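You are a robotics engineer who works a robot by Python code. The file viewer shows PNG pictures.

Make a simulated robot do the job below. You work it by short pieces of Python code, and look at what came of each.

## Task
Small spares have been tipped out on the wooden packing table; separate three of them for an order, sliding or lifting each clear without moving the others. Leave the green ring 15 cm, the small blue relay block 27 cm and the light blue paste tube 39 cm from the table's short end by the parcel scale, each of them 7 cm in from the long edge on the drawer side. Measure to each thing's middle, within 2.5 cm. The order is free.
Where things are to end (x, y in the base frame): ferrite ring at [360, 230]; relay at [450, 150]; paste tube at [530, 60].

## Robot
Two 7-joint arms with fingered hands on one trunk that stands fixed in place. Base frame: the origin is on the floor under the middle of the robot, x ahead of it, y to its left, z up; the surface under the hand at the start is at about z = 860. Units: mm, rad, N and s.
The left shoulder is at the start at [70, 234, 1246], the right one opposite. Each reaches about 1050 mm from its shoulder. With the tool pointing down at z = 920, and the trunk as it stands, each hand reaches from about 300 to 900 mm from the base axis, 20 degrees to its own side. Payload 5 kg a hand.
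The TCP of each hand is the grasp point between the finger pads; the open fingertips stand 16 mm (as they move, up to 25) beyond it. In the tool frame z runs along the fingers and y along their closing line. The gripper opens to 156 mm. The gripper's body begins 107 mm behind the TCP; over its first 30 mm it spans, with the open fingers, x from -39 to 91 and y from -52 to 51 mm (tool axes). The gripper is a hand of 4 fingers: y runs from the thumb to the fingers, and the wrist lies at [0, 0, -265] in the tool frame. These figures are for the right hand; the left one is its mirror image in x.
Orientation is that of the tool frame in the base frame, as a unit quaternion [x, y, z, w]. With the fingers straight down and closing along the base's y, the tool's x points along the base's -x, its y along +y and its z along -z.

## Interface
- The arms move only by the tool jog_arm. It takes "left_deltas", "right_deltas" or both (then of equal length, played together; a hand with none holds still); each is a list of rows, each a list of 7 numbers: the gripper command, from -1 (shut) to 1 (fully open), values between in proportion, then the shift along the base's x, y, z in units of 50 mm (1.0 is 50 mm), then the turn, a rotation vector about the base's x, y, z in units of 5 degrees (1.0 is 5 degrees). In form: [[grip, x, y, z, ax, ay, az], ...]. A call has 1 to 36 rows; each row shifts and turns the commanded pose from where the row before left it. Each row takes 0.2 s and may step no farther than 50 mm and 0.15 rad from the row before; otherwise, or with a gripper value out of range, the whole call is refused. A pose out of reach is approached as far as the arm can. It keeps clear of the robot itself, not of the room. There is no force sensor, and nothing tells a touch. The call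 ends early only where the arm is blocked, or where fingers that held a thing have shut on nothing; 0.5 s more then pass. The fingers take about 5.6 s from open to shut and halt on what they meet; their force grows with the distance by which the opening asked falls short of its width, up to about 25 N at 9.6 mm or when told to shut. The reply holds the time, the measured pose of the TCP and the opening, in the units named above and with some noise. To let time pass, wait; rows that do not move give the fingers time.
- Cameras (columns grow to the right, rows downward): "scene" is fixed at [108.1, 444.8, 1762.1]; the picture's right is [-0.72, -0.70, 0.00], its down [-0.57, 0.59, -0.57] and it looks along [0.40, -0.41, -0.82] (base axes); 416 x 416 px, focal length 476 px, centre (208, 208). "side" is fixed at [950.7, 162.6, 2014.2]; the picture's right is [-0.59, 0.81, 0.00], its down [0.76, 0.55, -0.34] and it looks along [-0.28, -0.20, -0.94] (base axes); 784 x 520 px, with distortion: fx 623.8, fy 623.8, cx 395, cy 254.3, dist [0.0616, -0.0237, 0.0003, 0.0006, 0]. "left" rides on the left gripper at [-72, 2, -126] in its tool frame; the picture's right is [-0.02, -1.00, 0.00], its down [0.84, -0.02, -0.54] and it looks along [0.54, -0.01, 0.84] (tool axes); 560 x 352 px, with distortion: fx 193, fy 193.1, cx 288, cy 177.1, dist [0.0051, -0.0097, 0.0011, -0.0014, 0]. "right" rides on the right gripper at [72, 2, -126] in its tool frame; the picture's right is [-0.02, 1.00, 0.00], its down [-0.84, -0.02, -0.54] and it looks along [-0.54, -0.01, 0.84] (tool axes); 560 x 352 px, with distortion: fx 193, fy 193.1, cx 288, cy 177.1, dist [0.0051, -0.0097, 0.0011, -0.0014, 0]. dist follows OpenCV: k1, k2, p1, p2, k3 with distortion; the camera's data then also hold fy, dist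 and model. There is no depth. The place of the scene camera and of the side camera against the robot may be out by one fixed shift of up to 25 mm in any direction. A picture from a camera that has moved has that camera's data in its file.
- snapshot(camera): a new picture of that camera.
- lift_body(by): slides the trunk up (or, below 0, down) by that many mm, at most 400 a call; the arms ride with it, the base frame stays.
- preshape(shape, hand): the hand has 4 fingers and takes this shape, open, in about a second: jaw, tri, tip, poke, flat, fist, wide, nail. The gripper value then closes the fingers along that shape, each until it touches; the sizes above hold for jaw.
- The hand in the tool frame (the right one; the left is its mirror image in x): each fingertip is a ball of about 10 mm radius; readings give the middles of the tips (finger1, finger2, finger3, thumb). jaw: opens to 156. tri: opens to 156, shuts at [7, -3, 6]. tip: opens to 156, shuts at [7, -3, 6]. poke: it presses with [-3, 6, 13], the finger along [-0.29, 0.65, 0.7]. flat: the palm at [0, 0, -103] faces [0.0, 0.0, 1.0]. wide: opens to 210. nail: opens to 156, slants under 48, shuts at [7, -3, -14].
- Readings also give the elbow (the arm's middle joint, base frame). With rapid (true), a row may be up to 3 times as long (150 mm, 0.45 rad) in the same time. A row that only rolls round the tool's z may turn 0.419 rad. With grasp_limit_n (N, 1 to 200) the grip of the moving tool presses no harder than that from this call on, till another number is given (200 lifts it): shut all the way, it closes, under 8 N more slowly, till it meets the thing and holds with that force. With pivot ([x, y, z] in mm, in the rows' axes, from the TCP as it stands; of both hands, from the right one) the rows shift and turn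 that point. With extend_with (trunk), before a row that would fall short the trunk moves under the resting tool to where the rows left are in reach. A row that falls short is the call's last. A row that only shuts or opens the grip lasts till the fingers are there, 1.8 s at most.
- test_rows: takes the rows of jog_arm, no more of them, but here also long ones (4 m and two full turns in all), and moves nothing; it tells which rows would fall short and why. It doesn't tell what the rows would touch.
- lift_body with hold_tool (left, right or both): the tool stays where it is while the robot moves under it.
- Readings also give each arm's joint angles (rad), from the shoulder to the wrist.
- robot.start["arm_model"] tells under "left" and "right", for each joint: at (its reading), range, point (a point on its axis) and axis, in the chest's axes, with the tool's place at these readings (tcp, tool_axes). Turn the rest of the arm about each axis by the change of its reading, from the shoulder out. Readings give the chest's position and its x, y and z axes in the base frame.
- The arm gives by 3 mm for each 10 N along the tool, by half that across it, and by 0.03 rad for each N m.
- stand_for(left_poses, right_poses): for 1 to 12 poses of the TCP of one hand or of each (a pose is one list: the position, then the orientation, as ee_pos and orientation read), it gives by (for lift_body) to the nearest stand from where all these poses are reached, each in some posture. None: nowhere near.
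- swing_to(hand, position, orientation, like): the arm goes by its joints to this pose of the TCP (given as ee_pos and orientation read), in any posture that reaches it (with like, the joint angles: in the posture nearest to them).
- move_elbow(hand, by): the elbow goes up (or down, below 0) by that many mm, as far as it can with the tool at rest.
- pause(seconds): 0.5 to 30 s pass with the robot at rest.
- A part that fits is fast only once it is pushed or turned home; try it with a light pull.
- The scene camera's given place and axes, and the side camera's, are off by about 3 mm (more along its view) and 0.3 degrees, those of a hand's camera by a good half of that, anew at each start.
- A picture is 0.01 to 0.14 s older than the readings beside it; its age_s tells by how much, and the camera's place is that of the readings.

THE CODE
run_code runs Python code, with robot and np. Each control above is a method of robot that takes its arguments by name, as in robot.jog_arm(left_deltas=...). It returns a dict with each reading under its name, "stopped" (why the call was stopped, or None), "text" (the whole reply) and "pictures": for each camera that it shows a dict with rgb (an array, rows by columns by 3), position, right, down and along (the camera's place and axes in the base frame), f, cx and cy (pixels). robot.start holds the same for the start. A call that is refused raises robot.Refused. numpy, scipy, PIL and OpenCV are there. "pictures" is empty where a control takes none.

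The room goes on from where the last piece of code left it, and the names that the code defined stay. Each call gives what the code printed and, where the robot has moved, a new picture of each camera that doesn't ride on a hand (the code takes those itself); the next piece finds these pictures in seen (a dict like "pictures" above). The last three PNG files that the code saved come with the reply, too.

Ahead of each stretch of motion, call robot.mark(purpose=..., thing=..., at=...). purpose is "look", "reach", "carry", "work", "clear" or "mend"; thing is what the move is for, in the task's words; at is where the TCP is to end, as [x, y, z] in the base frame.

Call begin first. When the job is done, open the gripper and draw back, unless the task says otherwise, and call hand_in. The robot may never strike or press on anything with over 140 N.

Request:
begin()

```text
The code runs in /workdir/runs/start0.
time: 0.0
left_ee_pos: [606.9, 423.7, 1148.8]
left_orientation: [-0.001, 1.0, 0.0, 0.001]
left_gripper_width: 156.0
left_shape: jaw
left_fingertips: [[-22.3, 87.6, 5.5], [21.7, 88.0, 6.5], [21.5, -88.6, 5.6], [-21.5, -89.1, 6.2]]
left_joint angles: [1.375, 1.173, -0.958, 1.77, 1.581, -2.011, 2.147]
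left_elbow: [232.7, 547.3, 1229.3]
right_ee_pos: [665.5, -168.6, 1137.5]
right_orientation: [0.0, 1.0, 0.0, 0.0]
right_gripper_width: 156.1
right_shape: jaw
right_fingertips: [[22.0, 87.0, 5.8], [-22.3, 87.4, 6.1], [-21.9, -87.3, 6.2], [21.3, -87.0, 5.3]]
right_joint angles: [1.47, 0.637, -1.037, 1.314, -1.785, 2.004, 2.178]
right_elbow: [371.0, -421.8, 1232.7]
trunk travel left (down, up): [-632.0, 308.0]
chest position: [0.2, -0.2, 1246.8]
chest axes: [[1.0, 0.0004, -0.0002], [-0.0004, 1.0, -0.0001], [0.0002, 0.0001, 1.0]]
at 0 s; pictures: scene, side
```

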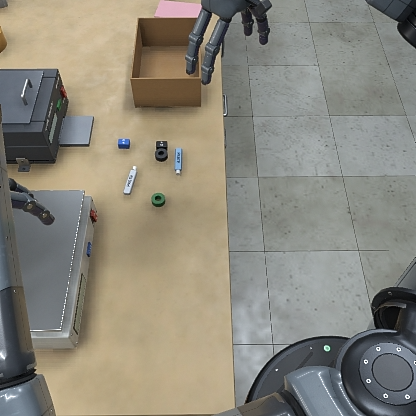

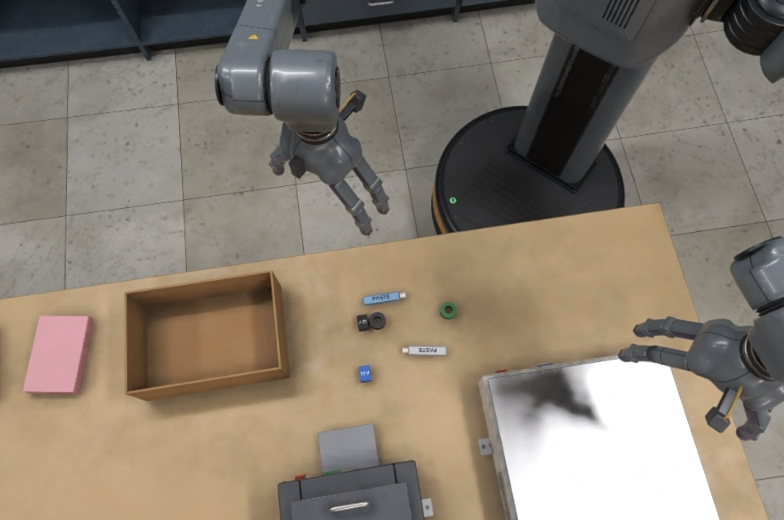

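```python
from PIL import Image
import cv2
print(robot.start.keys())
P=robot.start['pictures']
for k,v in P.items():
    print(k,{a:b for a,b in v.items() if a!='rgb'})
def crop(p,x0,y0,x1,y1,s,name):
    im=Image.fromarray(p['rgb'][y0:y1,x0:x1]).resize(((x1-x0)*s,(y1-y0)*s),Image.BICUBIC); im.save(name)
crop(P['side'],340,270,480,400,7,'a.png')
crop(P['scene'],100,120,200,220,9,'b.png')
sl=robot.snapshot(camera='left'); sr=robot.snapshot(camera='right')
print(sl.keys())
L=sl['pictures']['left'];R=sr['pictures']['right']
Image.fromarray(np.vstack([L['rgb'],R['rgb']])).resize((1120,1408),Image.BICUBIC).save('c.png')
print({a:b for a,b in L.items() if a!='rgb'})
print(robot.start['arm_model'])
```

```text
dict_keys(['stopped', 'text', 'time', 'left_ee_pos', 'left_orientation', 'left_gripper_width', 'left_shape', 'left_fingertips', 'left_joint angles', 'left_elbow', 'right_ee_pos', 'right_orientation', 'right_gripper_width', 'right_shape', 'right_fingertips', 'right_joint angles', 'right_elbow', 'trunk travel left (down, up)', 'chest position', 'chest axes', 'pictures', 'arm_model'])
scene {'position': array([ 108.1,  444.8, 1762.1]), 'right': array([-0.7159, -0.6982,  0.    ]), 'down': array([-0.5749,  0.5894, -0.5675]), 'along': array([ 0.3963, -0.4063, -0.8234]), 'f': 475.6, 'cx': 208.0, 'cy': 208.0, 'age_s': 0.031}
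right {'position': array([ 594.5, -167.9, 1264. ]), 'right': array([2.150e-02, 9.997e-01, 7.000e-04]), 'down': array([ 0.8381, -0.0184,  0.5452]), 'along': array([ 0.545 , -0.0112, -0.8383]), 'f': 193.0, 'cx': 288.0, 'cy': 177.1, 'fy': 193.1, 'dist': array([ 0.0051, -0.0097,  0.0011, -0.0014,  0.    ]), 'model': 'radial', 'age_s': 0.037}
left {'position': array([ 678.7,  425.7, 1274.7]), 'right': array([ 0.0257, -0.9997,  0.0013]), 'down': array([-0.8389, -0.0208,  0.544 ]), 'along': array([-0.5437, -0.0151, -0.8391]), 'f': 193.0, 'cx': 288.0, 'cy': 177.1, 'fy': 193.1, 'dist': array([ 0.0051, -0.0097,  0.0011, -0.0014,  0.    ]), 'model': 'radial', 'age_s': 0.049}
side {'position': array([ 950.7,  162.6, 2014.2]), 'right': array([-0.589 ,  0.8081,  0.    ]), 'down': array([ 0.7593,  0.5535, -0.3422]), 'along': array([-0.2765, -0.2016, -0.9396]), 'f': 623.8, 'cx': 395.0, 'cy': 254.3, 'fy': 623.8, 'dist': array([ 0.0616, -0.0237,  0.0003,  0.0006,  0.    ]), 'model': 'radial', 'age_s': 0.024}
dict_keys(['stopped', 'text', 'taken', 'pictures'])
{'position': array([ 678.7,  425.7, 1274.7]), 'right': array([ 0.0257, -0.9997,  0.0013]), 'down': array([-0.8389, -0.0208,  0.544 ]), 'along': array([-0.5437, -0.0151, -0.8391]), 'f': 193.0, 'cx': 288.0, 'cy': 177.1, 'fy': 193.1, 'dist': array([ 0.0051, -0.0097,  0.0011, -0.0014,  0.    ]), 'model': 'radial', 'age_s': 0.049}
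{'left': {'at': [1.37602, 1.17269, -0.95749, 1.76959, 1.58092, -2.0101, 2.14728], 'range': [[-1.15192, 2.96706], [-0.40143, 2.56563], [-2.56563, 2.56563], [0.03491, 2.51327], [-2.86234, 2.86234], [-2.00713, 2.00713], [-3.00197, 3.00197]], 'point': [[69.8, 156.9, 0.1], [69.8, 233.5, 0.1], [109.9, 330.7, -7.8], [231.4, 547.0, -12.4], [351.8, 508.0, 45.4], [606.8, 423.2, 167.7], [606.9, 423.2, 112.7]], 'axis': [[0.0, -1.0, -0.0001], [0.1934, -0.0001, 0.9811], [-0.3804, -0.9218, 0.0749], [0.3624, -0.2231, -0.9049], [-0.759, 0.4928, -0.4255], [-0.5445, -0.8388, -0.0002], [-0.0003, 0.0, 1.0]], 'slides': [False, False, False, False, False, False, False], 'tcp': [606.9, 423.2, -96.9], 'tool_axes': [[-1.0, -0.0006, -0.0003], [-0.0006, 1.0, 0.0], [0.0003, 0.0, -1.0]]}, 'right': {'at': [1.46974, 0.63722, -1.03655, 1.31476, -1.78582, 2.00364, 2.17852], 'range': [[-1.15192, 2.96706], [-0.40143, 2.56563], [-2.56563, 2.56563], [0.03491, 2.51327], [-2.86234, 2.86234], [-2.00713, 2.00713], [-3.00197, 3.00197]], 'point': [[69.8, -157.1, 0.1], [69.8, -233.7, 0.1], [154.1, -296.4, -8.5], [369.2, -420.0, -13.5], [490.7, -374.5, 36.9], [666.0, -169.8, 157.5], [666.0, -169.8, 102.5]], 'axis': [[0.0, -1.0, -0.0001], [-0.1007, 0.0001, -0.9949], [0.7997, -0.5949, -0.081], [-0.2146, -0.4093, 0.8868], [0.7449, 0.5186, 0.4197], [-0.5713, 0.8207, -0.0001], [0.0003, 0.0001, -1.0]], 'slides': [False, False, False, False, False, False, False], 'tcp': [666.1, -169.8, -107.1], 'tool_axes': [[-1.0, -0.0004, -0.0003], [-0.0004, 1.0, 0.0001], [0.0003, 0.0001, -1.0]]}}
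at 0 s; pictures: a.png, b.png, c.png
```

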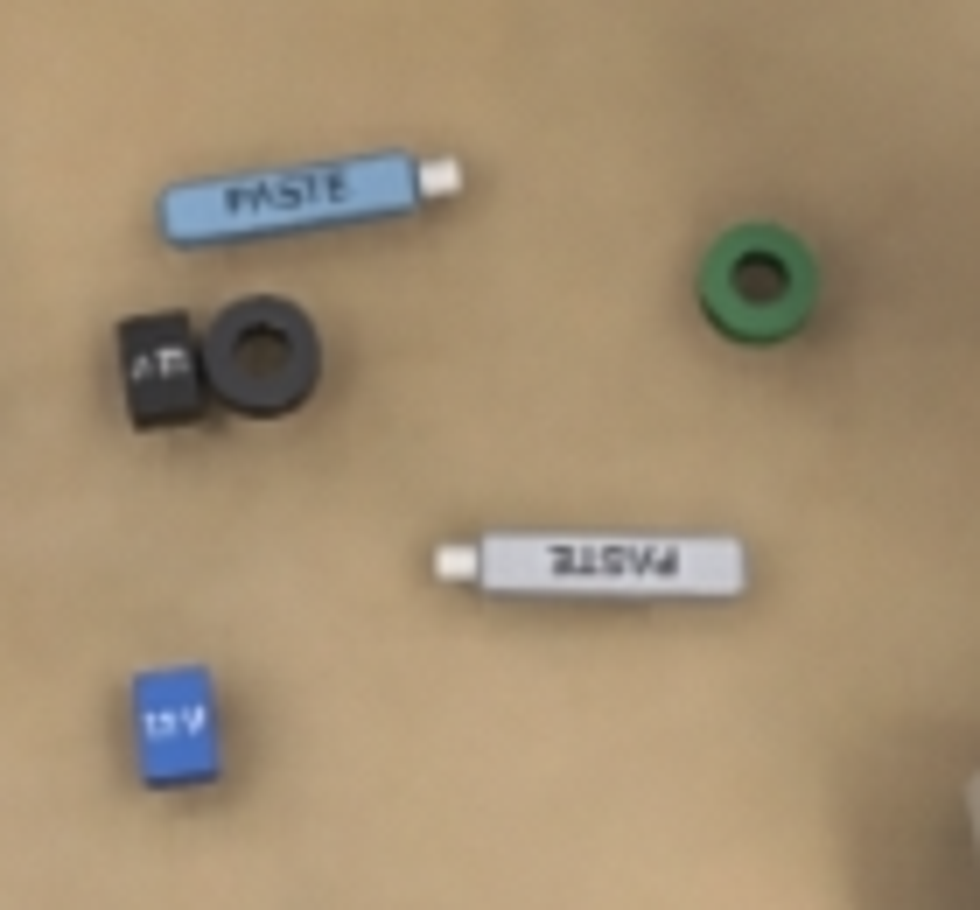

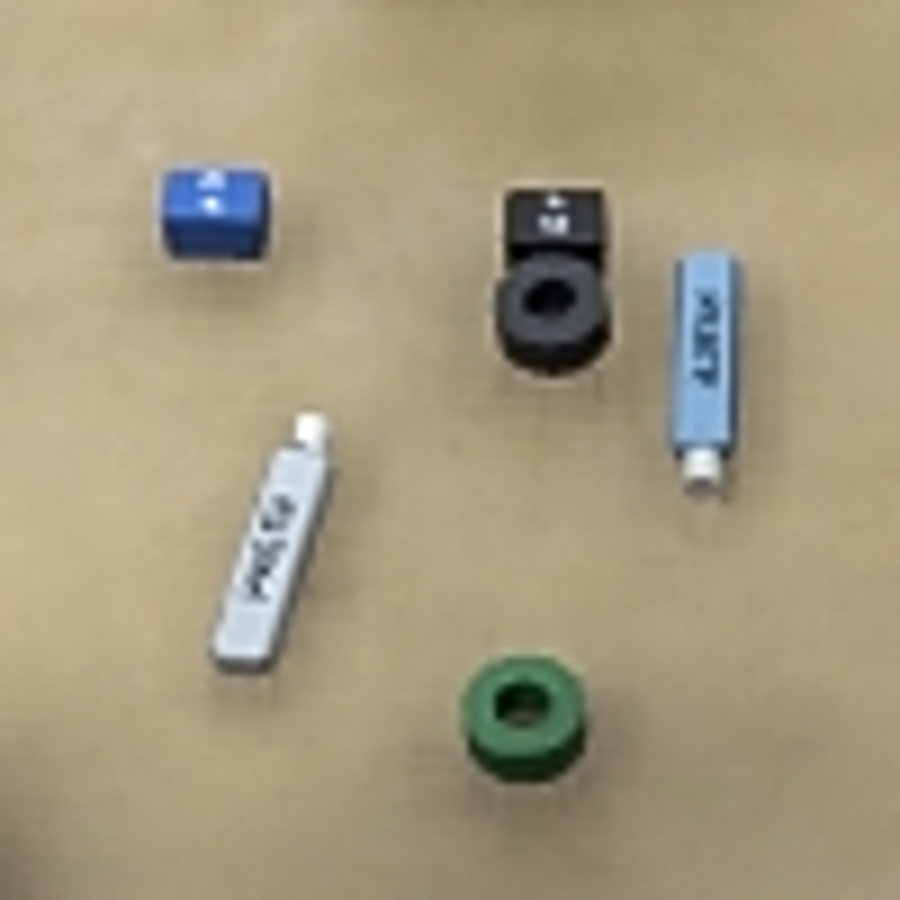

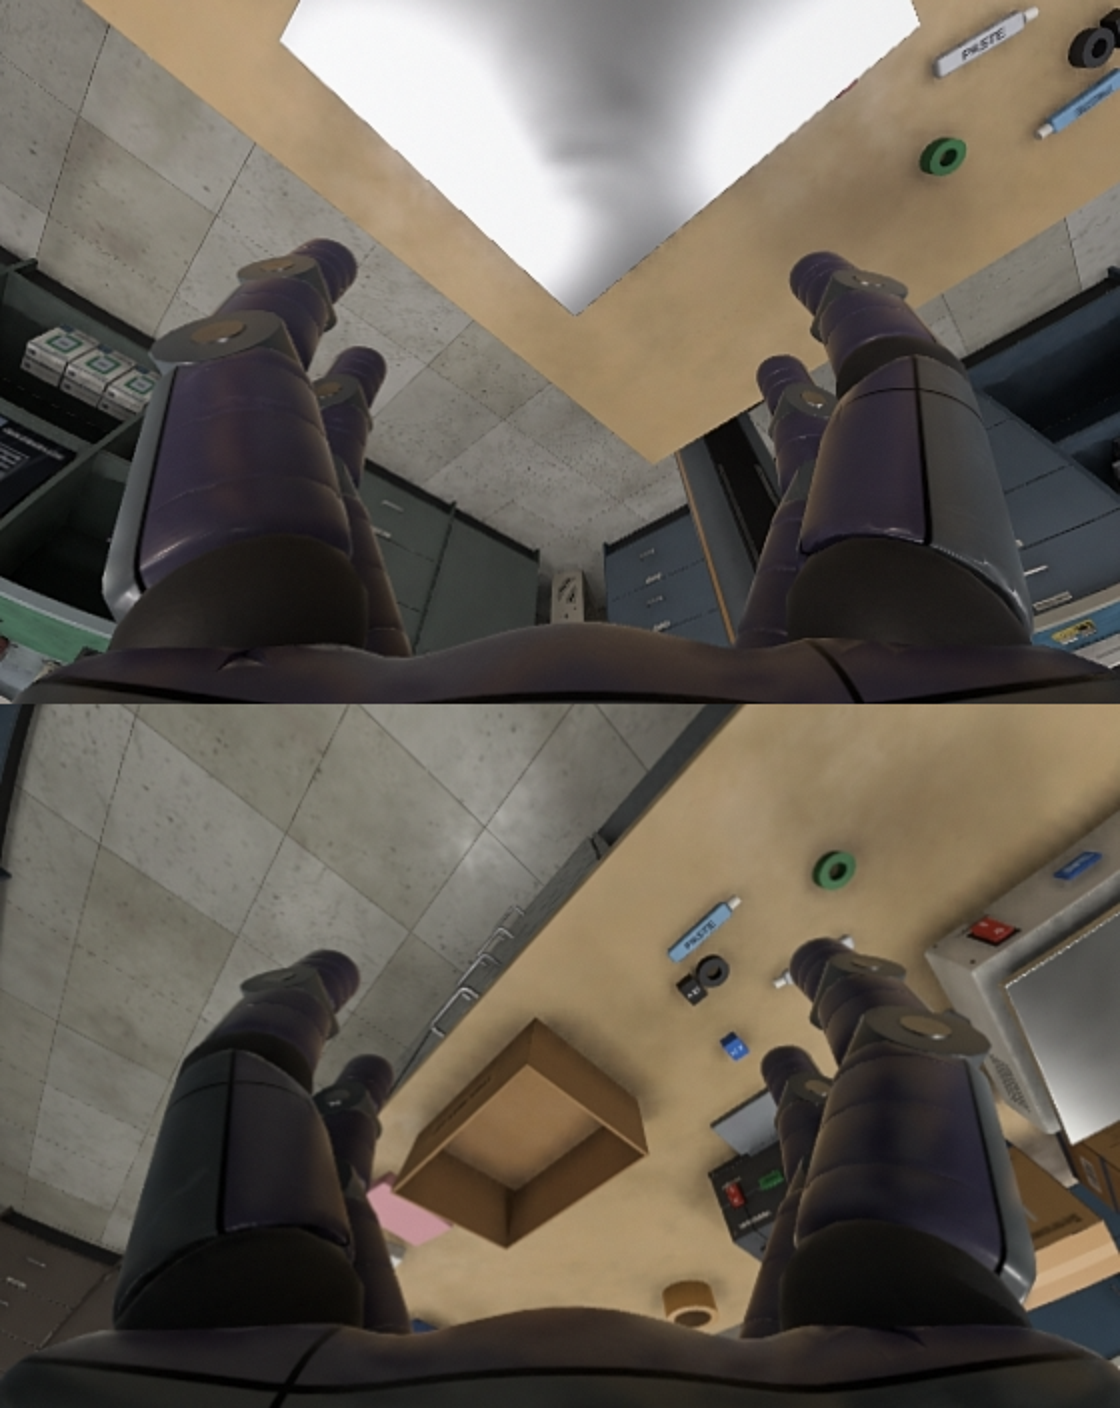

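```python
from scipy.spatial.transform import Rotation as Rot
def Kd(p):
    K=np.array([[p['f'],0,p['cx']],[0,p.get('fy',p['f']),p['cy']],[0,0,1.]])
    return K,np.array(p.get('dist',np.zeros(5)),float)
def ray(p,u,v):
    K,d=Kd(p)
    x,y=cv2.undistortPoints(np.array([[[u,v]]],float),K,d)[0,0]
    r=x*np.array(p['right'])+y*np.array(p['down'])+np.array(p['along'])
    return np.array(p['position'],float),r/np.linalg.norm(r)
def onz(p,u,v,z):
    o,r=ray(p,u,v); return o+r*(z-o[2])/r[2]
def proj(p,X):
    X=np.atleast_2d(np.array(X,float))-p['position']
    C=np.stack([X@p['right'],X@p['down'],X@p['along']],1)
    K,d=Kd(p)
    return cv2.projectPoints(C,np.zeros(3),np.zeros(3),K,d)[0][:,0]
def tri(obs):
    A=np.zeros((3,3));b=np.zeros(3)
    rs=[ray(*o) for o in obs]
    for o,r in rs:
        M=np.eye(3)-np.outer(r,r);A+=M;b+=M@o
    X=np.linalg.solve(A,b)
    return X.round(1),[round(float(np.linalg.norm(np.cross(X-o,r))),1) for o,r in rs]
from PIL import ImageDraw
def gcrop(p,x0,y0,x1,y1,s,name,step=10,pts=None):
    im=Image.fromarray(p['rgb'][y0:y1,x0:x1]).resize(((x1-x0)*s,(y1-y0)*s),Image.BICUBIC)
    d=ImageDraw.Draw(im)
    for u in range((x0//step+1)*step,x1,step):
        X=(u-x0+.5)*s; d.line([X,0,X,8],fill='red'); d.text((X-8,9),str(u),fill='red')
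    for v in range((y0//step+1)*step,y1,step):
        Y=(v-y0+.5)*s; d.line([0,Y,8,Y],fill='red'); d.text((9,Y-5),str(v),fill='red')
    if pts is not None:
        for (u,v) in pts:
            X=(u-x0+.5)*s;Y=(v-y0+.5)*s; d.ellipse([X-2,Y-2,X+2,Y+2],fill='red')
    im.save(name)
def avg(cam,n=6):
    ps=[robot.snapshot(camera=cam)['pictures'][cam] for i in range(n)]
    p=dict(ps[0]); p['rgb']=np.mean([q['rgb'].astype(float) for q in ps],0).round().astype(np.uint8)
    for k in ['position','right','down','along']: p[k]=np.mean([q[k] for q in ps],0)
    return p
L0=avg('left');R0=avg('right');S0=avg('side');C0=avg('scene')
gcrop(R0,320,60,440,190,8,'a.png')
gcrop(L0,440,0,560,100,8,'b.png')
gcrop(S0,345,280,470,390,8,'c.png')
print(R0['position'],L0['position'])
```

```text
[ 594.5 -167.9 1264. ] [ 678.7  425.7 1274.7]
at 0 s; pictures: a.png, b.png, c.png
```

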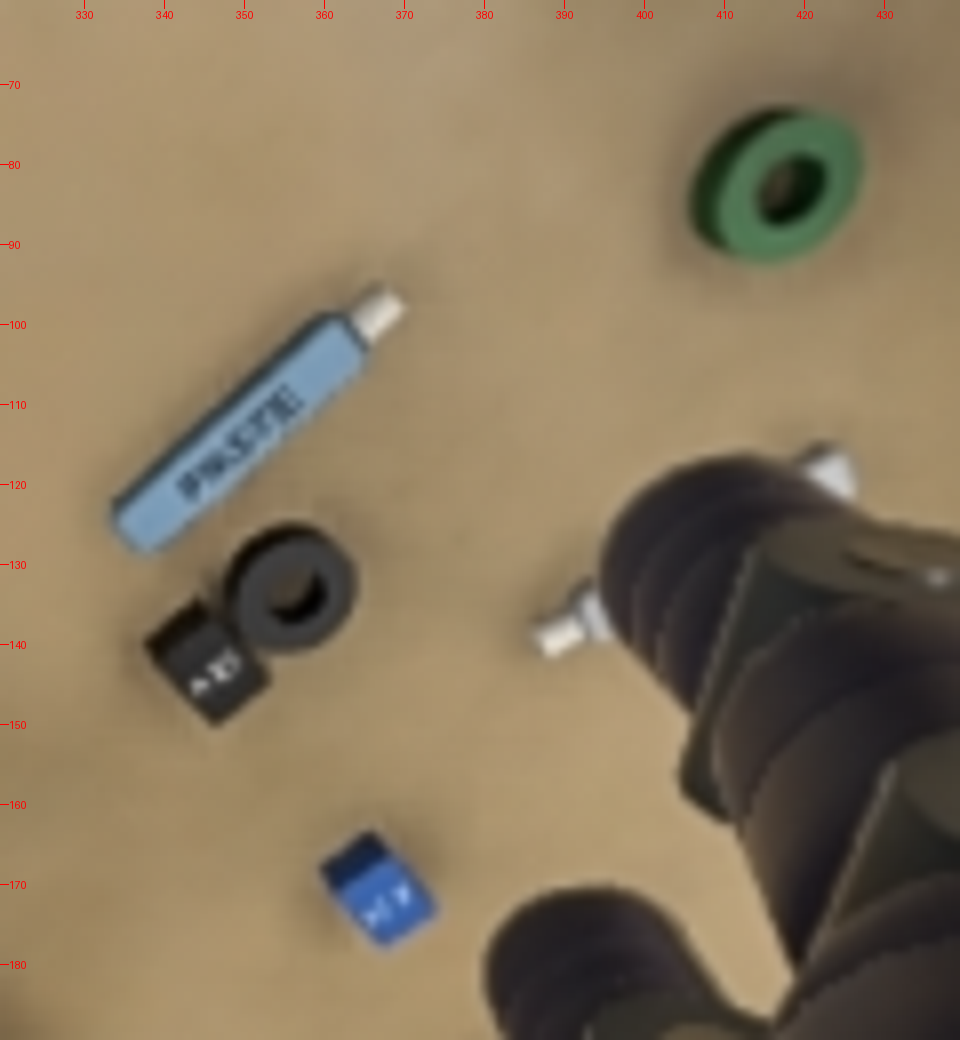

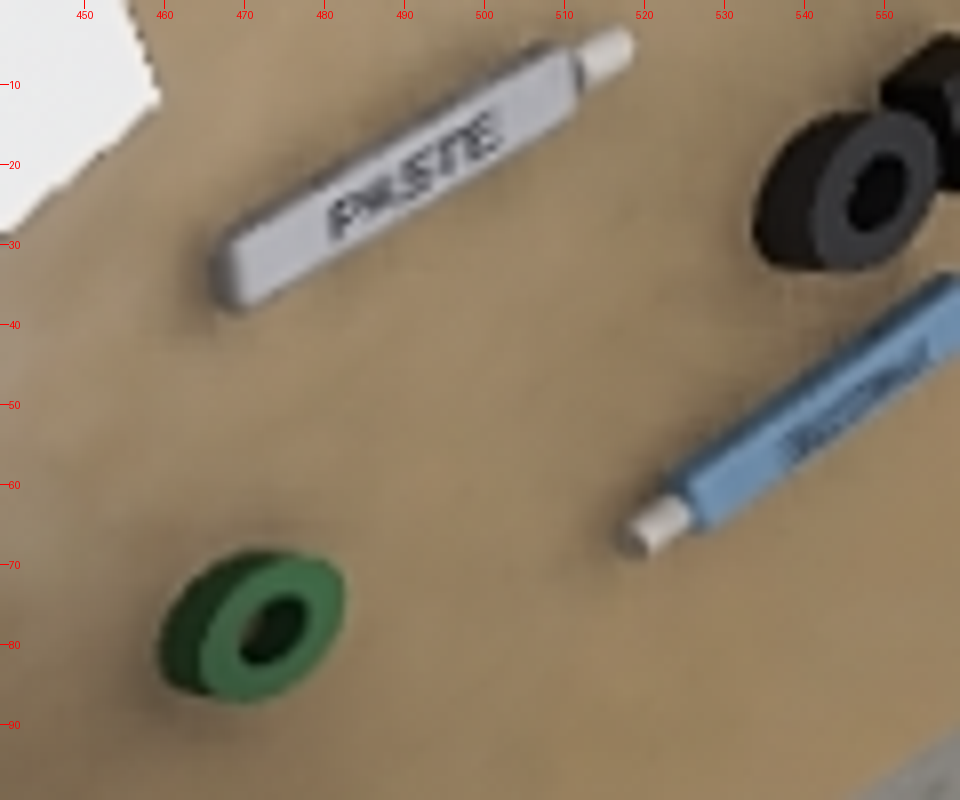

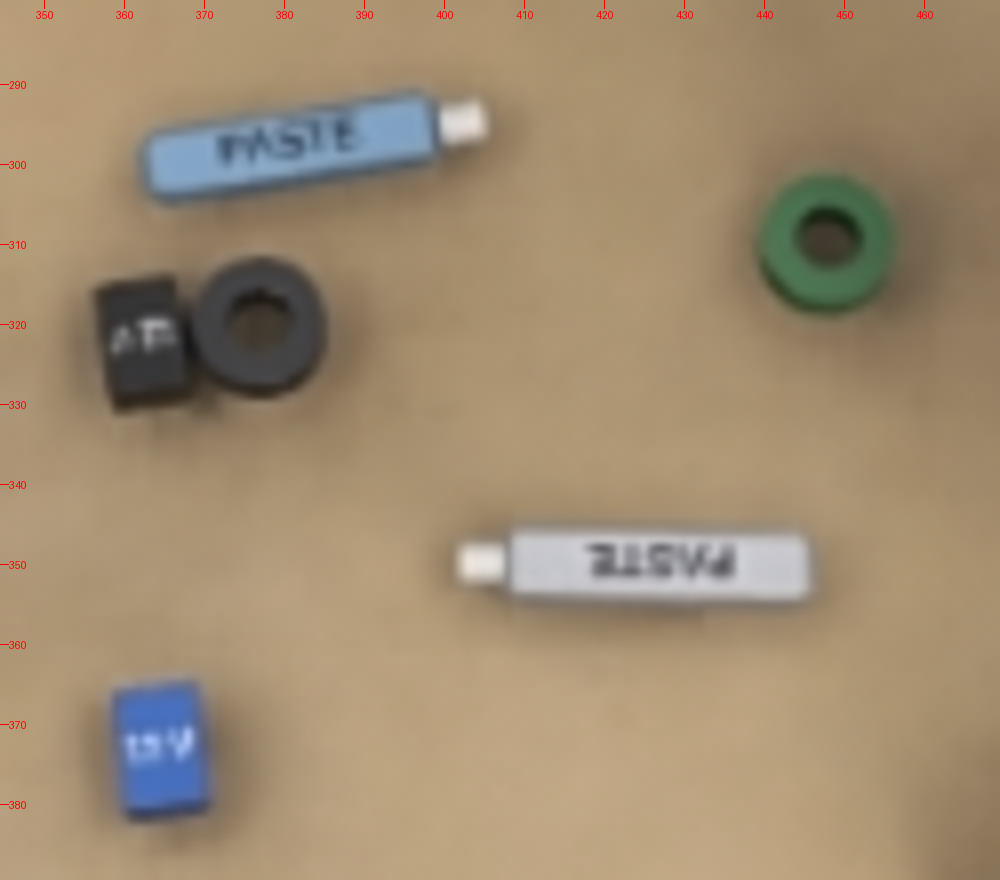

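```python
def px(x0,y0,s): return lambda X,Y:(x0+X/s-.5,y0+Y/s-.5)
r=px(320,60,8);l=px(440,0,8);s=px(345,280,8);c=px(100,120,9)
F={'green':dict(R=r(791,188),L=l(274,629),S=s(828,237),C=c(523,702)),
'black':dict(R=r(297,594),L=l(877,191),S=s(260,320),C=c(551,298)),
'bluecap':dict(R=r(379,315),L=l(660,523),S=s(463,121),C=c(702,468)),
'whitecap':dict(R=r(558,637),L=l(605,57),S=s(482,563),C=c(311,430)),
'relay':dict(R=r(386,905),S=s(160,745),C=c(214,193)),
'brelay':dict(R=r(215,672),S=s(140,338),C=c(555,214))}
cams=dict(R=R0,L=L0,S=S0,C=C0)
for k,f in F.items():
    print(k)
    for cs in ['RL','SC','RS','RC']:
        if all(a in f for a in cs): print('  ',cs,tri([(cams[a],*f[a]) for a in cs]))
    for a in f: print('     z875',a,onz(cams[a],*f[a],875).round(1))
gcrop(S0,620,180,720,280,8,'a.png')
gcrop(L0,280,190,380,260,8,'b.png')
gcrop(C0,0,0,416,416,3,'c.png',step=20)
```

```text
green
   RL (array([648.3,  72.8, 870.9]), [0.8, 0.8])
   SC (array([643.4,  63.1, 866.7]), [0.4, 0.4])
   RS (array([646.7,  64.6, 883.3]), [1.1, 1.1])
   RC (array([643.1,  67.9, 874.9]), [4.2, 4.2])
     z875 R [646.9  70.4 875. ]
     z875 L [649.4  76.2 875. ]
     z875 S [645.4  63.4 875. ]
     z875 C [638.5  67.  875. ]
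black
   RL (array([744.6, -25.1, 870.7]), [0.9, 0.9])
   SC (array([738.9, -33.8, 868.2]), [0.1, 0.1])
   RS (array([740.4, -30.2, 881.9]), [1.6, 1.6])
   RC (array([737.4, -29. , 876.7]), [3.9, 3.9])
     z875 R [742.  -26.6 875. ]
     z875 L [744.8 -20.8 875. ]
     z875 S [740.2 -32.6 875. ]
     z875 C [734.1 -30.2 875. ]
bluecap
   RL (array([675.7, -15.3, 865.6]), [0.9, 0.9])
   SC (array([669.7, -24.8, 861.6]), [0.1, 0.1])
   RS (array([673. , -21.2, 878.9]), [1.2, 1.2])
   RC (array([669.5, -19.4, 870. ]), [4.8, 4.8])
     z875 R [672.9 -18.9 875. ]
     z875 L [676.5  -5.4 875. ]
     z875 S [673.1 -22.5 875. ]
     z875 C [661.3 -17.9 875. ]
whitecap
   RL (array([759.9,  50.1, 866.2]), [0.8, 0.8])
   SC (array([753.9,  41.3, 863.6]), [0.3, 0.3])
   RS (array([755.5,  43.6, 876.6]), [1.0, 1.0])
   RC (array([752.6,  44.9, 871.9]), [4.0, 4.0])
     z875 R [755.4  45.2 875. ]
     z875 L [758.9  57.9 875. ]
     z875 S [756.   42.8 875. ]
     z875 C [745.6  46.1 875. ]
relay
   SC (array([832.4,   7.7, 872. ]), [0.1, 0.1])
   RS (array([833. ,  10.4, 885.6]), [1.2, 1.2])
   RC (array([830.2,  11.7, 881.1]), [4.1, 4.1])
     z875 R [838.8  16.3 875. ]
     z875 S [832.6   8.  875. ]
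     z875 C [829.9   9.2 875. ]
brelay
   SC (array([759.3, -53.8, 870.7]), [0.4, 0.4])
   RS (array([760.6, -49.4, 884.6]), [1.8, 1.8])
   RC (array([756.8, -48.6, 880.7]), [4.1, 4.1])
     z875 R [763.5 -45.  875. ]
     z875 S [760.2 -52.7 875. ]
     z875 C [756.1 -51.9 875. ]
at 0 s; pictures: a.png, b.png, c.png
```

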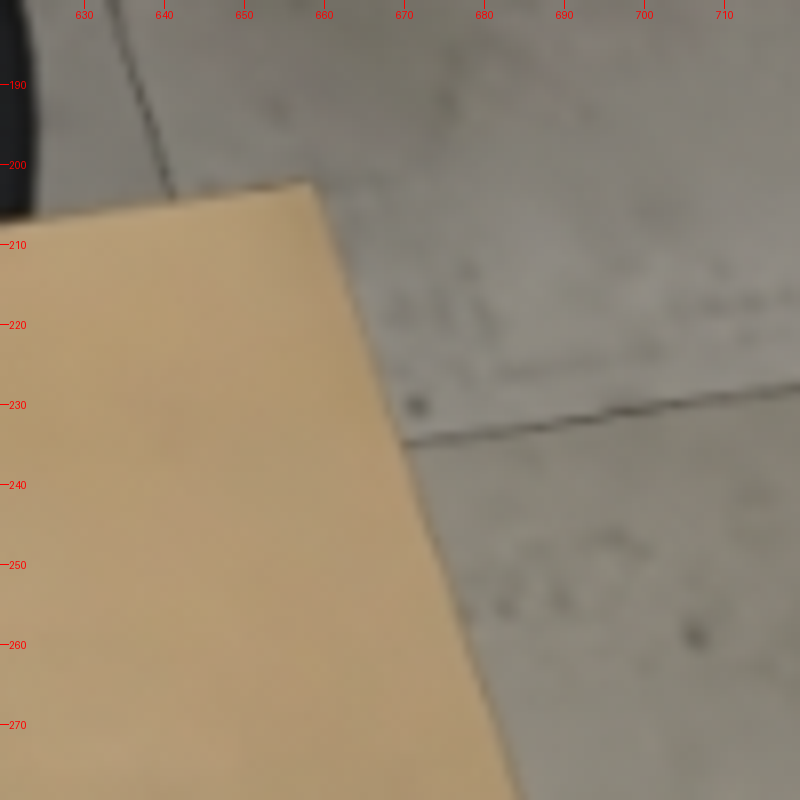

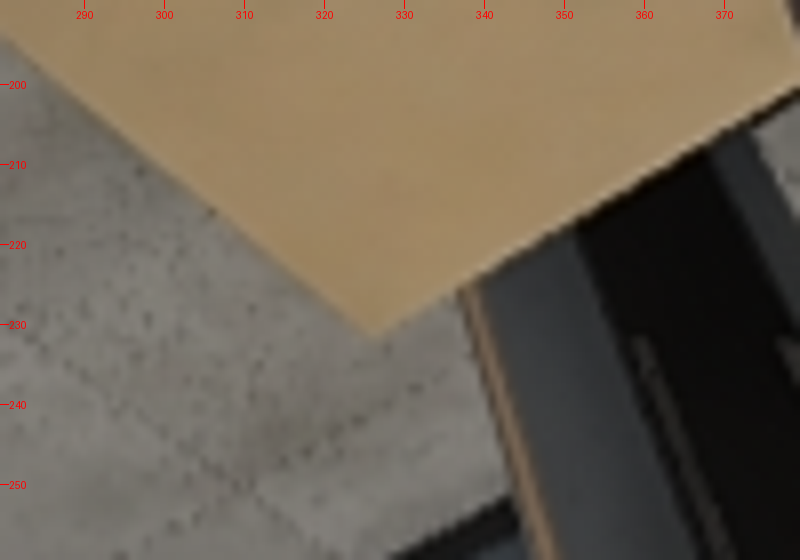

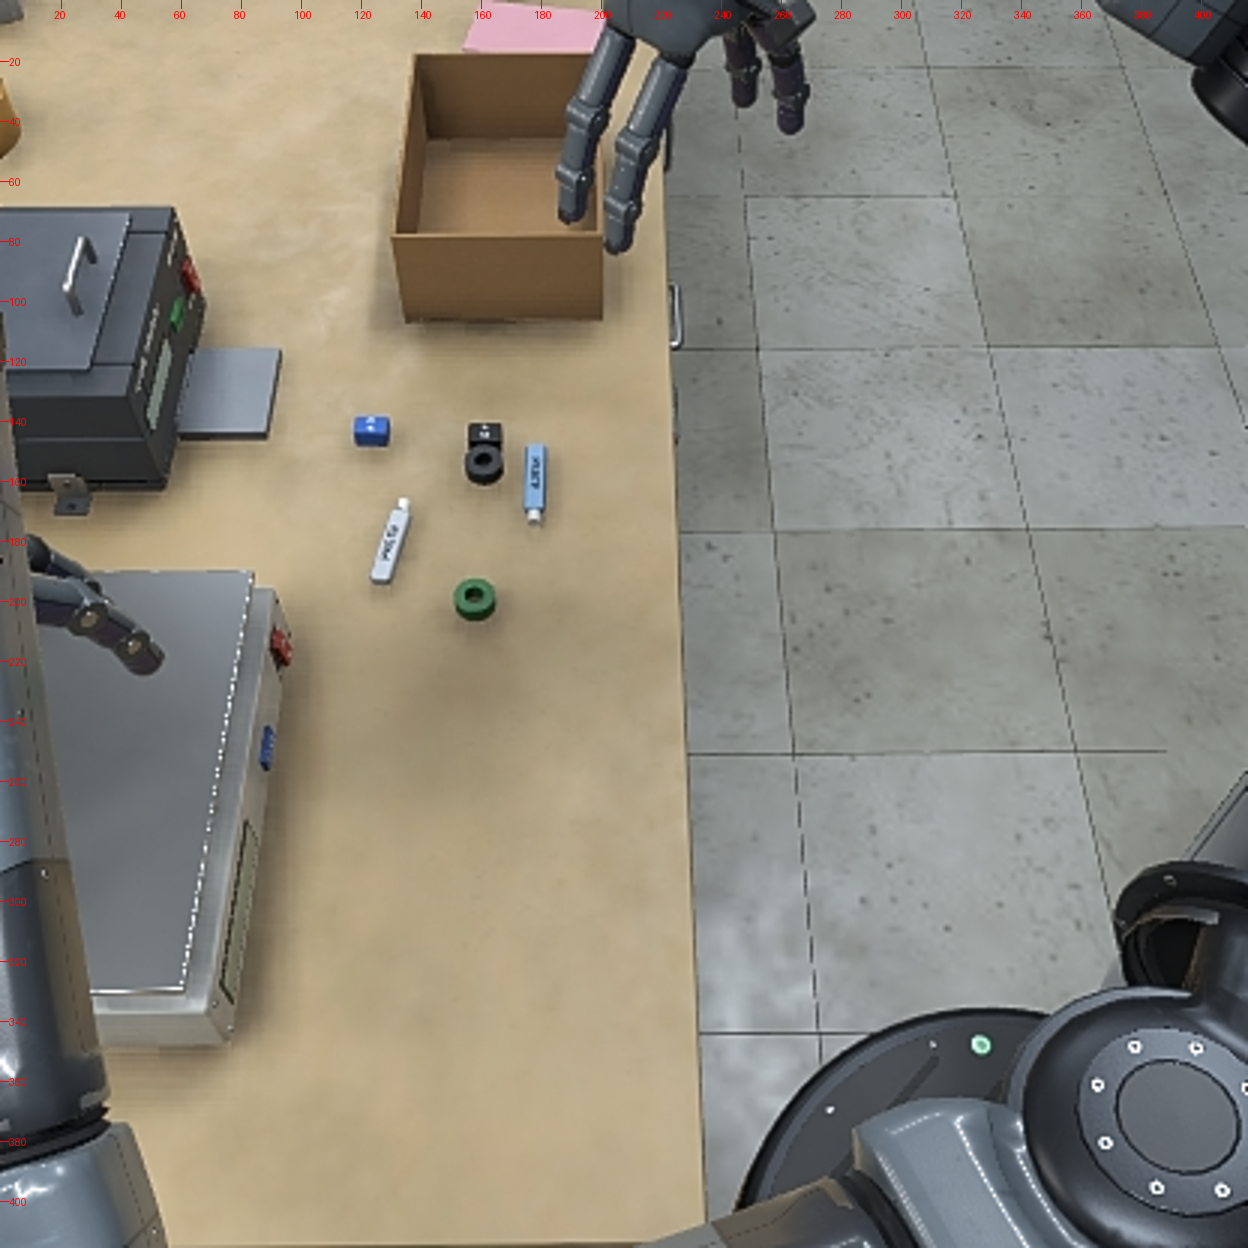

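```python
SH=np.array([5.6,9.2,3.3])
def fix(p):
    q=dict(p);q['position']=np.array(p['position'])+SH;return q
S=fix(S0);C=fix(C0)
print('corner',tri([(S,658.6,202.2),(L0,326.3,232)]),onz(S,658.6,202.2,858),onz(L0,326.3,232,858),onz(C,235,413.5,858))
cor=(onz(S,658.6,202.2,858)+onz(L0,326.3,232,858))/2
e1=onz(C,222.2,90,858); e2=onz(C,234,380,858)
print(e1,e2)
u=(e1-e2);u/=np.linalg.norm(u);n=np.array([-u[1],u[0],0]);print(u,n,np.degrees(np.arctan2(u[1],u[0])))
for d in (150,270,390): print(d,(cor+u*d+n*70).round(1))
def ortho(p,x0,x1,y0,y1,z,s):
    # image: up=+x, left=+y
    xs=np.arange(x1,x0,-1/s);ys=np.arange(y1,y0,-1/s)
    X,Y=np.meshgrid(xs,ys,indexing='ij')
    uv=proj(p,np.stack([X.ravel(),Y.ravel(),np.full(X.size,z)],1)).astype(np.float32).reshape(*X.shape,2)
    im=Image.fromarray(cv2.remap(p['rgb'],uv[...,0],uv[...,1],cv2.INTER_CUBIC))
    d=ImageDraw.Draw(im); st=10 if s>=4 else 50
    for x in range(int(x0//st+1)*st,int(x1),st):
        d.line([0,(x1-x)*s,8,(x1-x)*s],fill='red');d.text((9,(x1-x)*s-5),str(x),fill='red')
        for y in range(int(y0//st+1)*st,int(y1),st): d.point([((y1-y)*s,(x1-x)*s),((y1-y)*s+1,(x1-x)*s)],fill='red')
    for y in range(int(y0//st+1)*st,int(y1),st):
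        d.line([(y1-y)*s,0,(y1-y)*s,8],fill='red');d.text(((y1-y)*s-8,9),str(y),fill='red')
    return im
ortho(S,620,870,-90,140,871,4).save('a.png')
ortho(R0,620,870,-90,140,871,4).save('b.png')
ortho(S,150,1150,-400,600,858,1).save('c.png')
for k,f in F.items():
    cc=dict(R=R0,L=L0,S=S,C=C)
    print(k,tri([(cc[a],*f[a]) for a in f]))
# obstacles
print('box top near corners',tri([(S,289.5,375),(C,130.3,78.3)]),tri([(S,273,271.5),(C,200.5,78.3)]))
print('scale top',tri([(S,488,377),(C,84,190.5)]),tri([(S,669,354),(C,61,330)]))
print('printer',tri([(S,414,460),(C,42,131.5)]),tri([(S,374,424),(C,89,144)]))
```

```text
corner (array([207.1, 289.5, 855.9]), [3.5, 3.5]) [211.42164397 286.77564441 858.        ] [205.65630473 292.07128579 858.        ] [204.77208825 291.58832979 858.        ]
[ 801.71189136 -308.21299922  858.        ] [245.36076732 249.94926266 858.        ]
[ 7.05956767e-01 -7.08254929e-01 -1.44257806e-16] [0.70825493 0.70595677 0.        ] -45.09310831448835
150 [364.  232.6 858. ]
270 [448.7 147.6 858. ]
390 [533.4  62.6 858. ]
green (array([648.6,  72.6, 870.7]), [1.2, 0.5, 0.8, 0.4])
black (array([744.6, -24.9, 871. ]), [1.0, 0.9, 0.3, 0.3])
bluecap (array([675.5, -15.4, 865.3]), [0.7, 1.0, 0.0, 0.4])
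whitecap (array([759.7,  50.3, 866.4]), [0.8, 0.9, 0.5, 0.3])
relay (array([838.3,  16.6, 875. ]), [0.6, 0.4, 0.2])
brelay (array([764.6, -44.6, 873.8]), [0.5, 0.5, 0.5])
box top near corners (array([920. , -79.9, 962.4]), [9.7, 9.7]) (array([ 797.6, -216.1,  955.5]), [2.9, 2.9])
scale top (array([728.3, 201.9, 948.3]), [1.7, 1.7]) (array([511.6, 423.5, 947.1]), [2.8, 2.8])
printer (array([911.2, 176. , 975. ]), [0.1, 0.1]) (array([898.7,  82.2, 867.7]), [1.9, 1.9])
at 0 s; pictures: a.png, b.png, c.png
```

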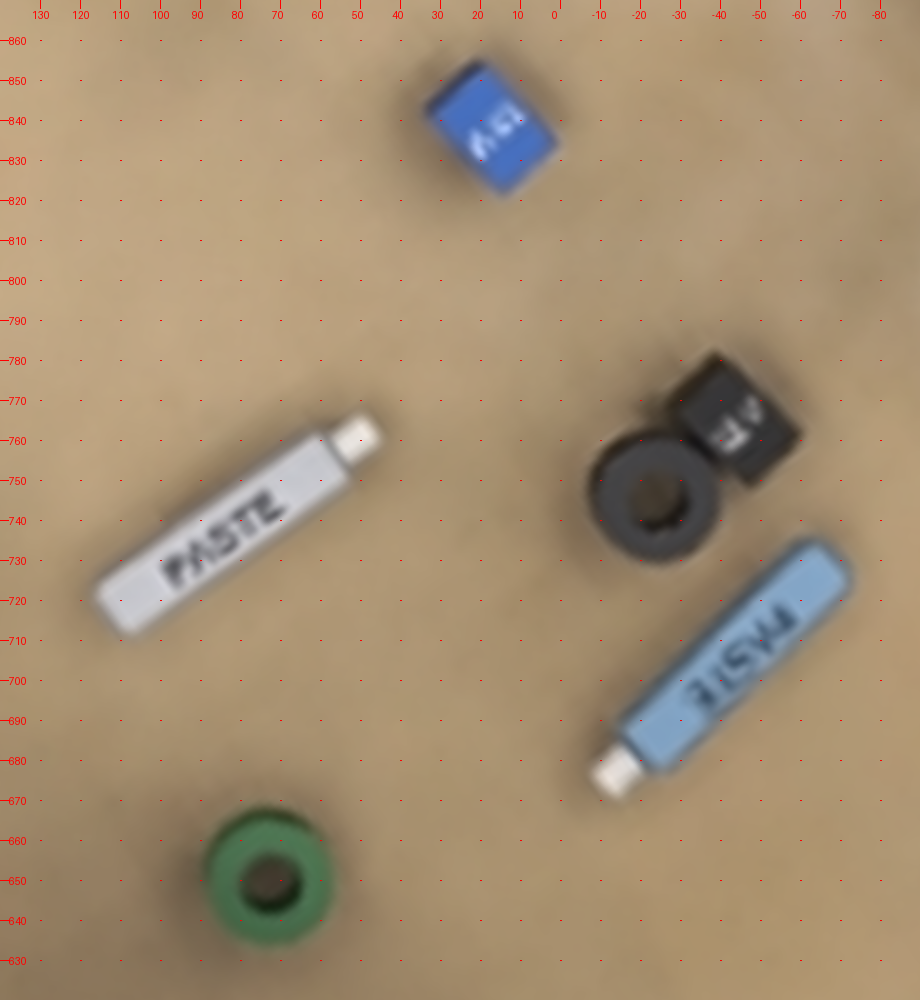

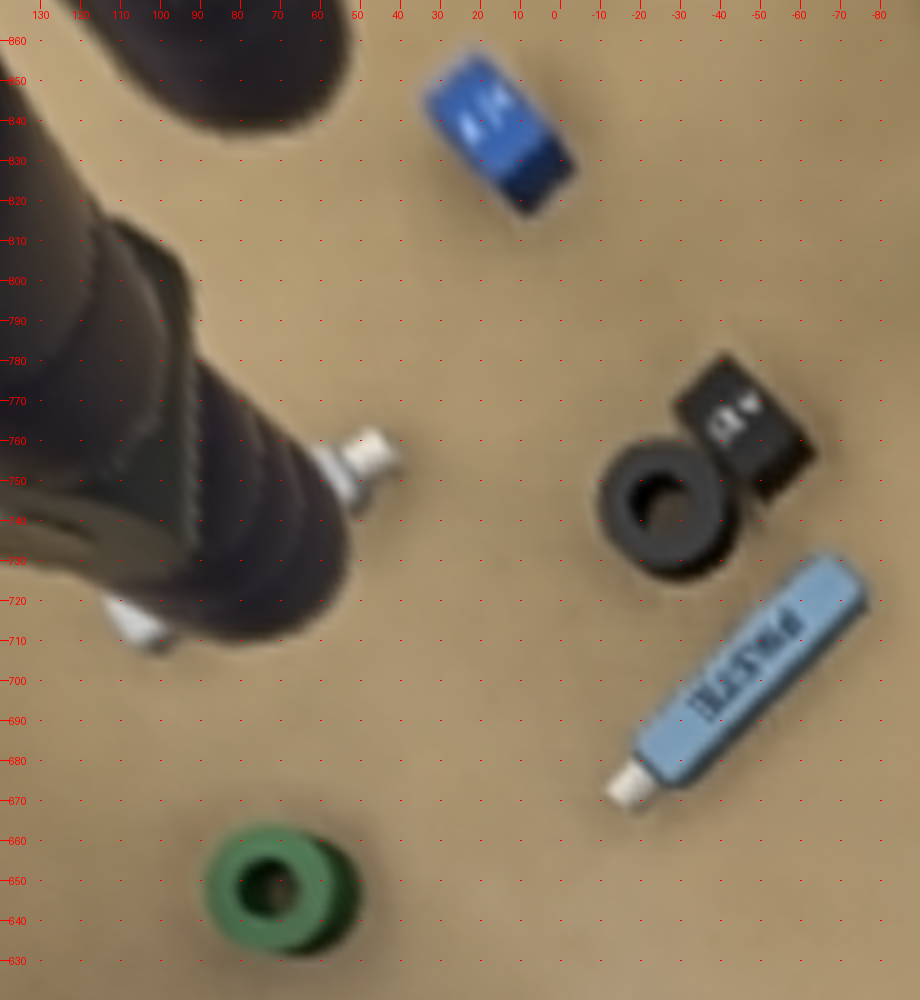

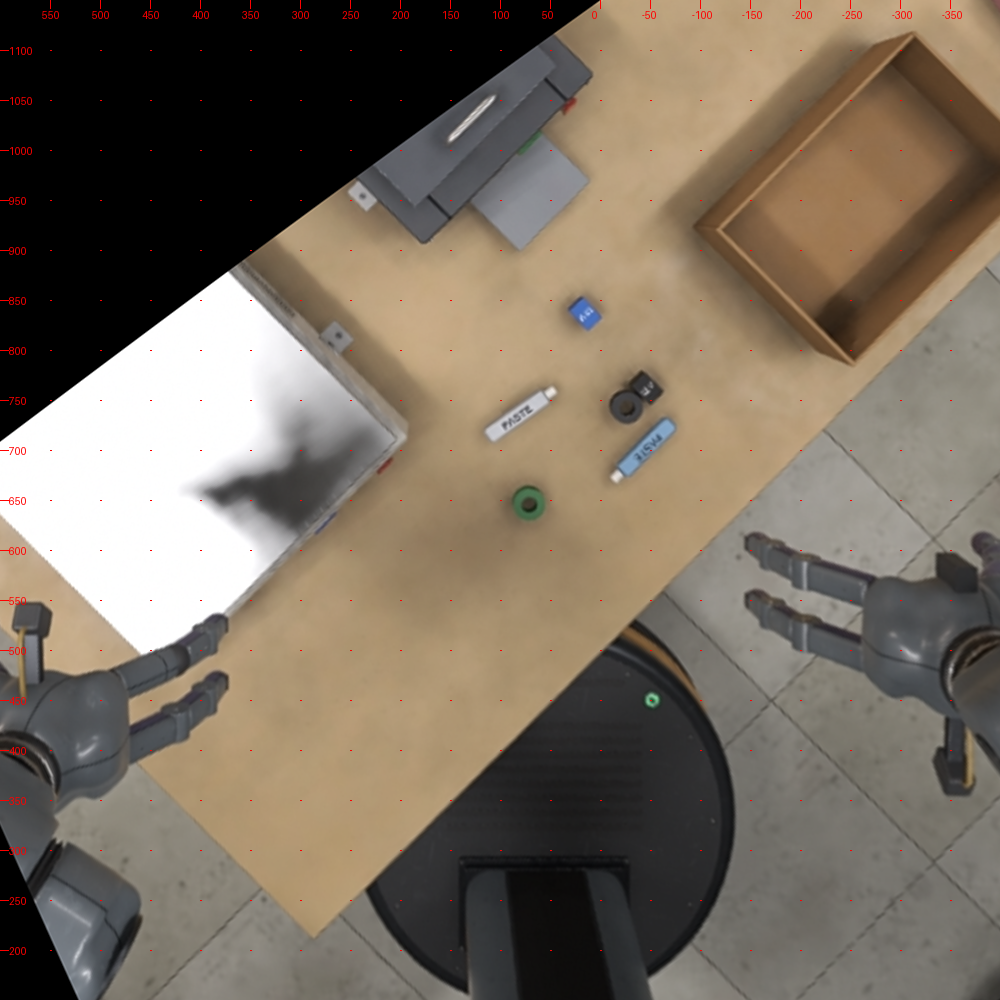

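```python
R_DOWN=Rot.from_quat([0,1,0,0])
def ori(yaw,lean=0):
    # lean>0: fingers point away from the camera side (toward -tool x)
    return Rot.from_euler('z',yaw,degrees=True)*Rot.from_euler('y',-lean,degrees=True)*R_DOWN
print(ori(43,10).as_matrix().round(2))
def rows_from(p0,R0_,poses,grips):
    rows=[];p=np.array(p0,float);Rr=R0_
    for (q,Q),g in zip(poses,grips):
        d=(np.array(q)-p)/50; w=(Q*Rr.inv()).as_rotvec(degrees=True)/5
        rows.append([float(g),*map(float,d),*map(float,w)]);p=np.array(q,float);Rr=Q
    return rows
st=robot.start
p0=st['right_ee_pos'];Q0=Rot.from_quat(st['right_orientation'])
for lean in (0,8,12,16):
    poses=[([825,5,940],ori(43,lean)),([838,17,876],ori(43,lean)),([835,17,930],ori(43,lean)),([449,148,930],ori(43,lean)),([449,148,876],ori(43,lean)),([449,148,930],ori(43,lean)),
       ([648,73,930],ori(90)),([648,73,876],ori(90)),([648,73,930],ori(90)),([363,232,930],ori(110)),([363,232,876],ori(110)),([363,232,930],ori(110)),
       ([700,-40,930],ori(135)),([700,-40,860],ori(135)),([700,-40,930],ori(135)),([533,62,930],ori(135)),([533,62,860],ori(135)),([533,30,1030],ori(135))]
    r_=robot.test_rows(right_deltas=rows_from(p0,Q0,poses,[0]*len(poses)))
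    print(lean,r_['text'])
```

```text
[[-0.72 -0.68  0.13]
 [-0.67  0.73  0.12]
 [-0.17 -0.   -0.98]]
0 right hand would fall short: row 1, 2, 3 (row 1: joint 4 at its end (1 is at the shoulder); short by 21.0 mm and 0.052 rad; another posture of the arm reaches the last pose; with extend_with the robot looks for a place from which the rows are in reach)
right fingertips at the last pose, as now bent (base frame): [[488.0, -48.0, 1025.0], [457.0, -17.0, 1025.0], [580.0, 106.0, 1025.0], [611.0, 75.0, 1025.0]]
8 right hand would fall short: row 2 (row 2: joint 4 at its end (1 is at the shoulder); short by 11.0 mm and 0.0 rad; another posture of the arm reaches the last pose; with extend_with the robot looks for a place from which the rows are in reach)
right fingertips at the last pose, as now bent (base frame): [[488.0, -48.0, 1025.0], [457.0, -17.0, 1025.0], [580.0, 106.0, 1025.0], [611.0, 75.0, 1025.0]]
12 every row is in reach
right fingertips at the last pose, as now bent (base frame): [[488.0, -48.0, 1025.0], [457.0, -17.0, 1025.0], [580.0, 106.0, 1025.0], [611.0, 75.0, 1025.0]]
16 every row is in reach
right fingertips at the last pose, as now bent (base frame): [[488.0, -48.0, 1025.0], [457.0, -17.0, 1025.0], [580.0, 106.0, 1025.0], [611.0, 75.0, 1025.0]]
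at 0 s; pictures: scene, side
```

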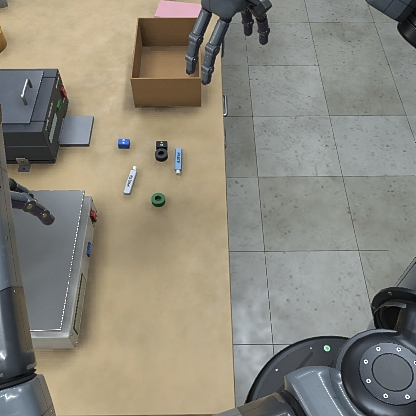

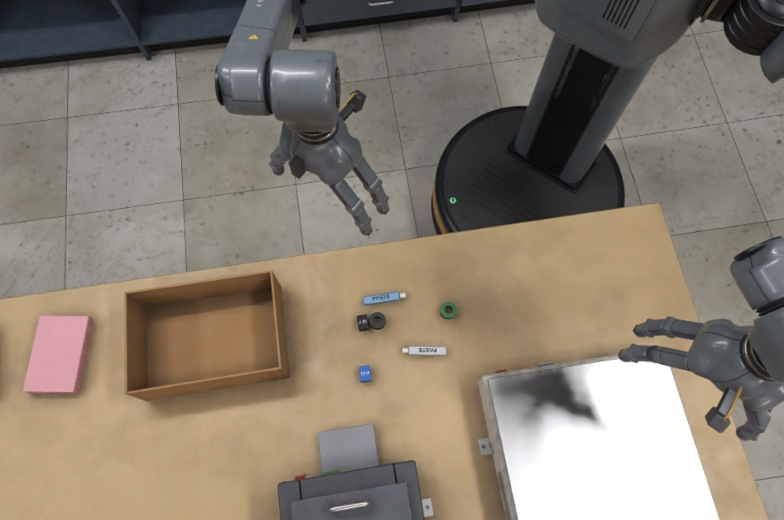

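```python
robot.mark(purpose="reach",thing="small blue relay block",at=[838,17,876])
st=robot.preshape(shape='tip',hand='right')
print(st['text'])
R1=avg('right',3)
Image.fromarray(R1['rgb']).resize((1120,704),Image.BICUBIC).save('a.png')
```

```text
time: 0.9
left_ee_pos: [607.1, 423.4, 1148.7]
left_orientation: [0.0, 1.0, 0.0, 0.001]
left_gripper_width: 156.0
left_shape: jaw
left_fingertips: [[-22.3, 87.6, 5.5], [21.7, 88.0, 6.5], [21.5, -88.6, 5.6], [-21.5, -89.1, 6.2]]
left_joint angles: [1.375, 1.173, -0.958, 1.77, 1.581, -2.011, 2.147]
left_elbow: [231.7, 547.9, 1233.1]
right_ee_pos: [665.5, -168.9, 1137.5]
right_orientation: [0.0, 1.0, 0.0, 0.0]
right_gripper_width: 156.1
right_shape: tip
right_fingertips: [[22.0, 87.0, 5.8], [-22.3, 87.4, 6.1], [-21.9, -87.3, 6.2], [21.3, -87.0, 5.3]]
right_joint angles: [1.47, 0.637, -1.037, 1.314, -1.785, 2.004, 2.178]
right_elbow: [367.2, -421.0, 1229.5]
trunk travel left (down, up): [-632.0, 308.0]
chest position: [0.2, -0.2, 1246.8]
chest axes: [[1.0, -0.0001, -0.0002], [0.0001, 1.0, -0.0001], [0.0002, 0.0001, 1.0]]
at 1 s; pictures: scene, side, a.png
```

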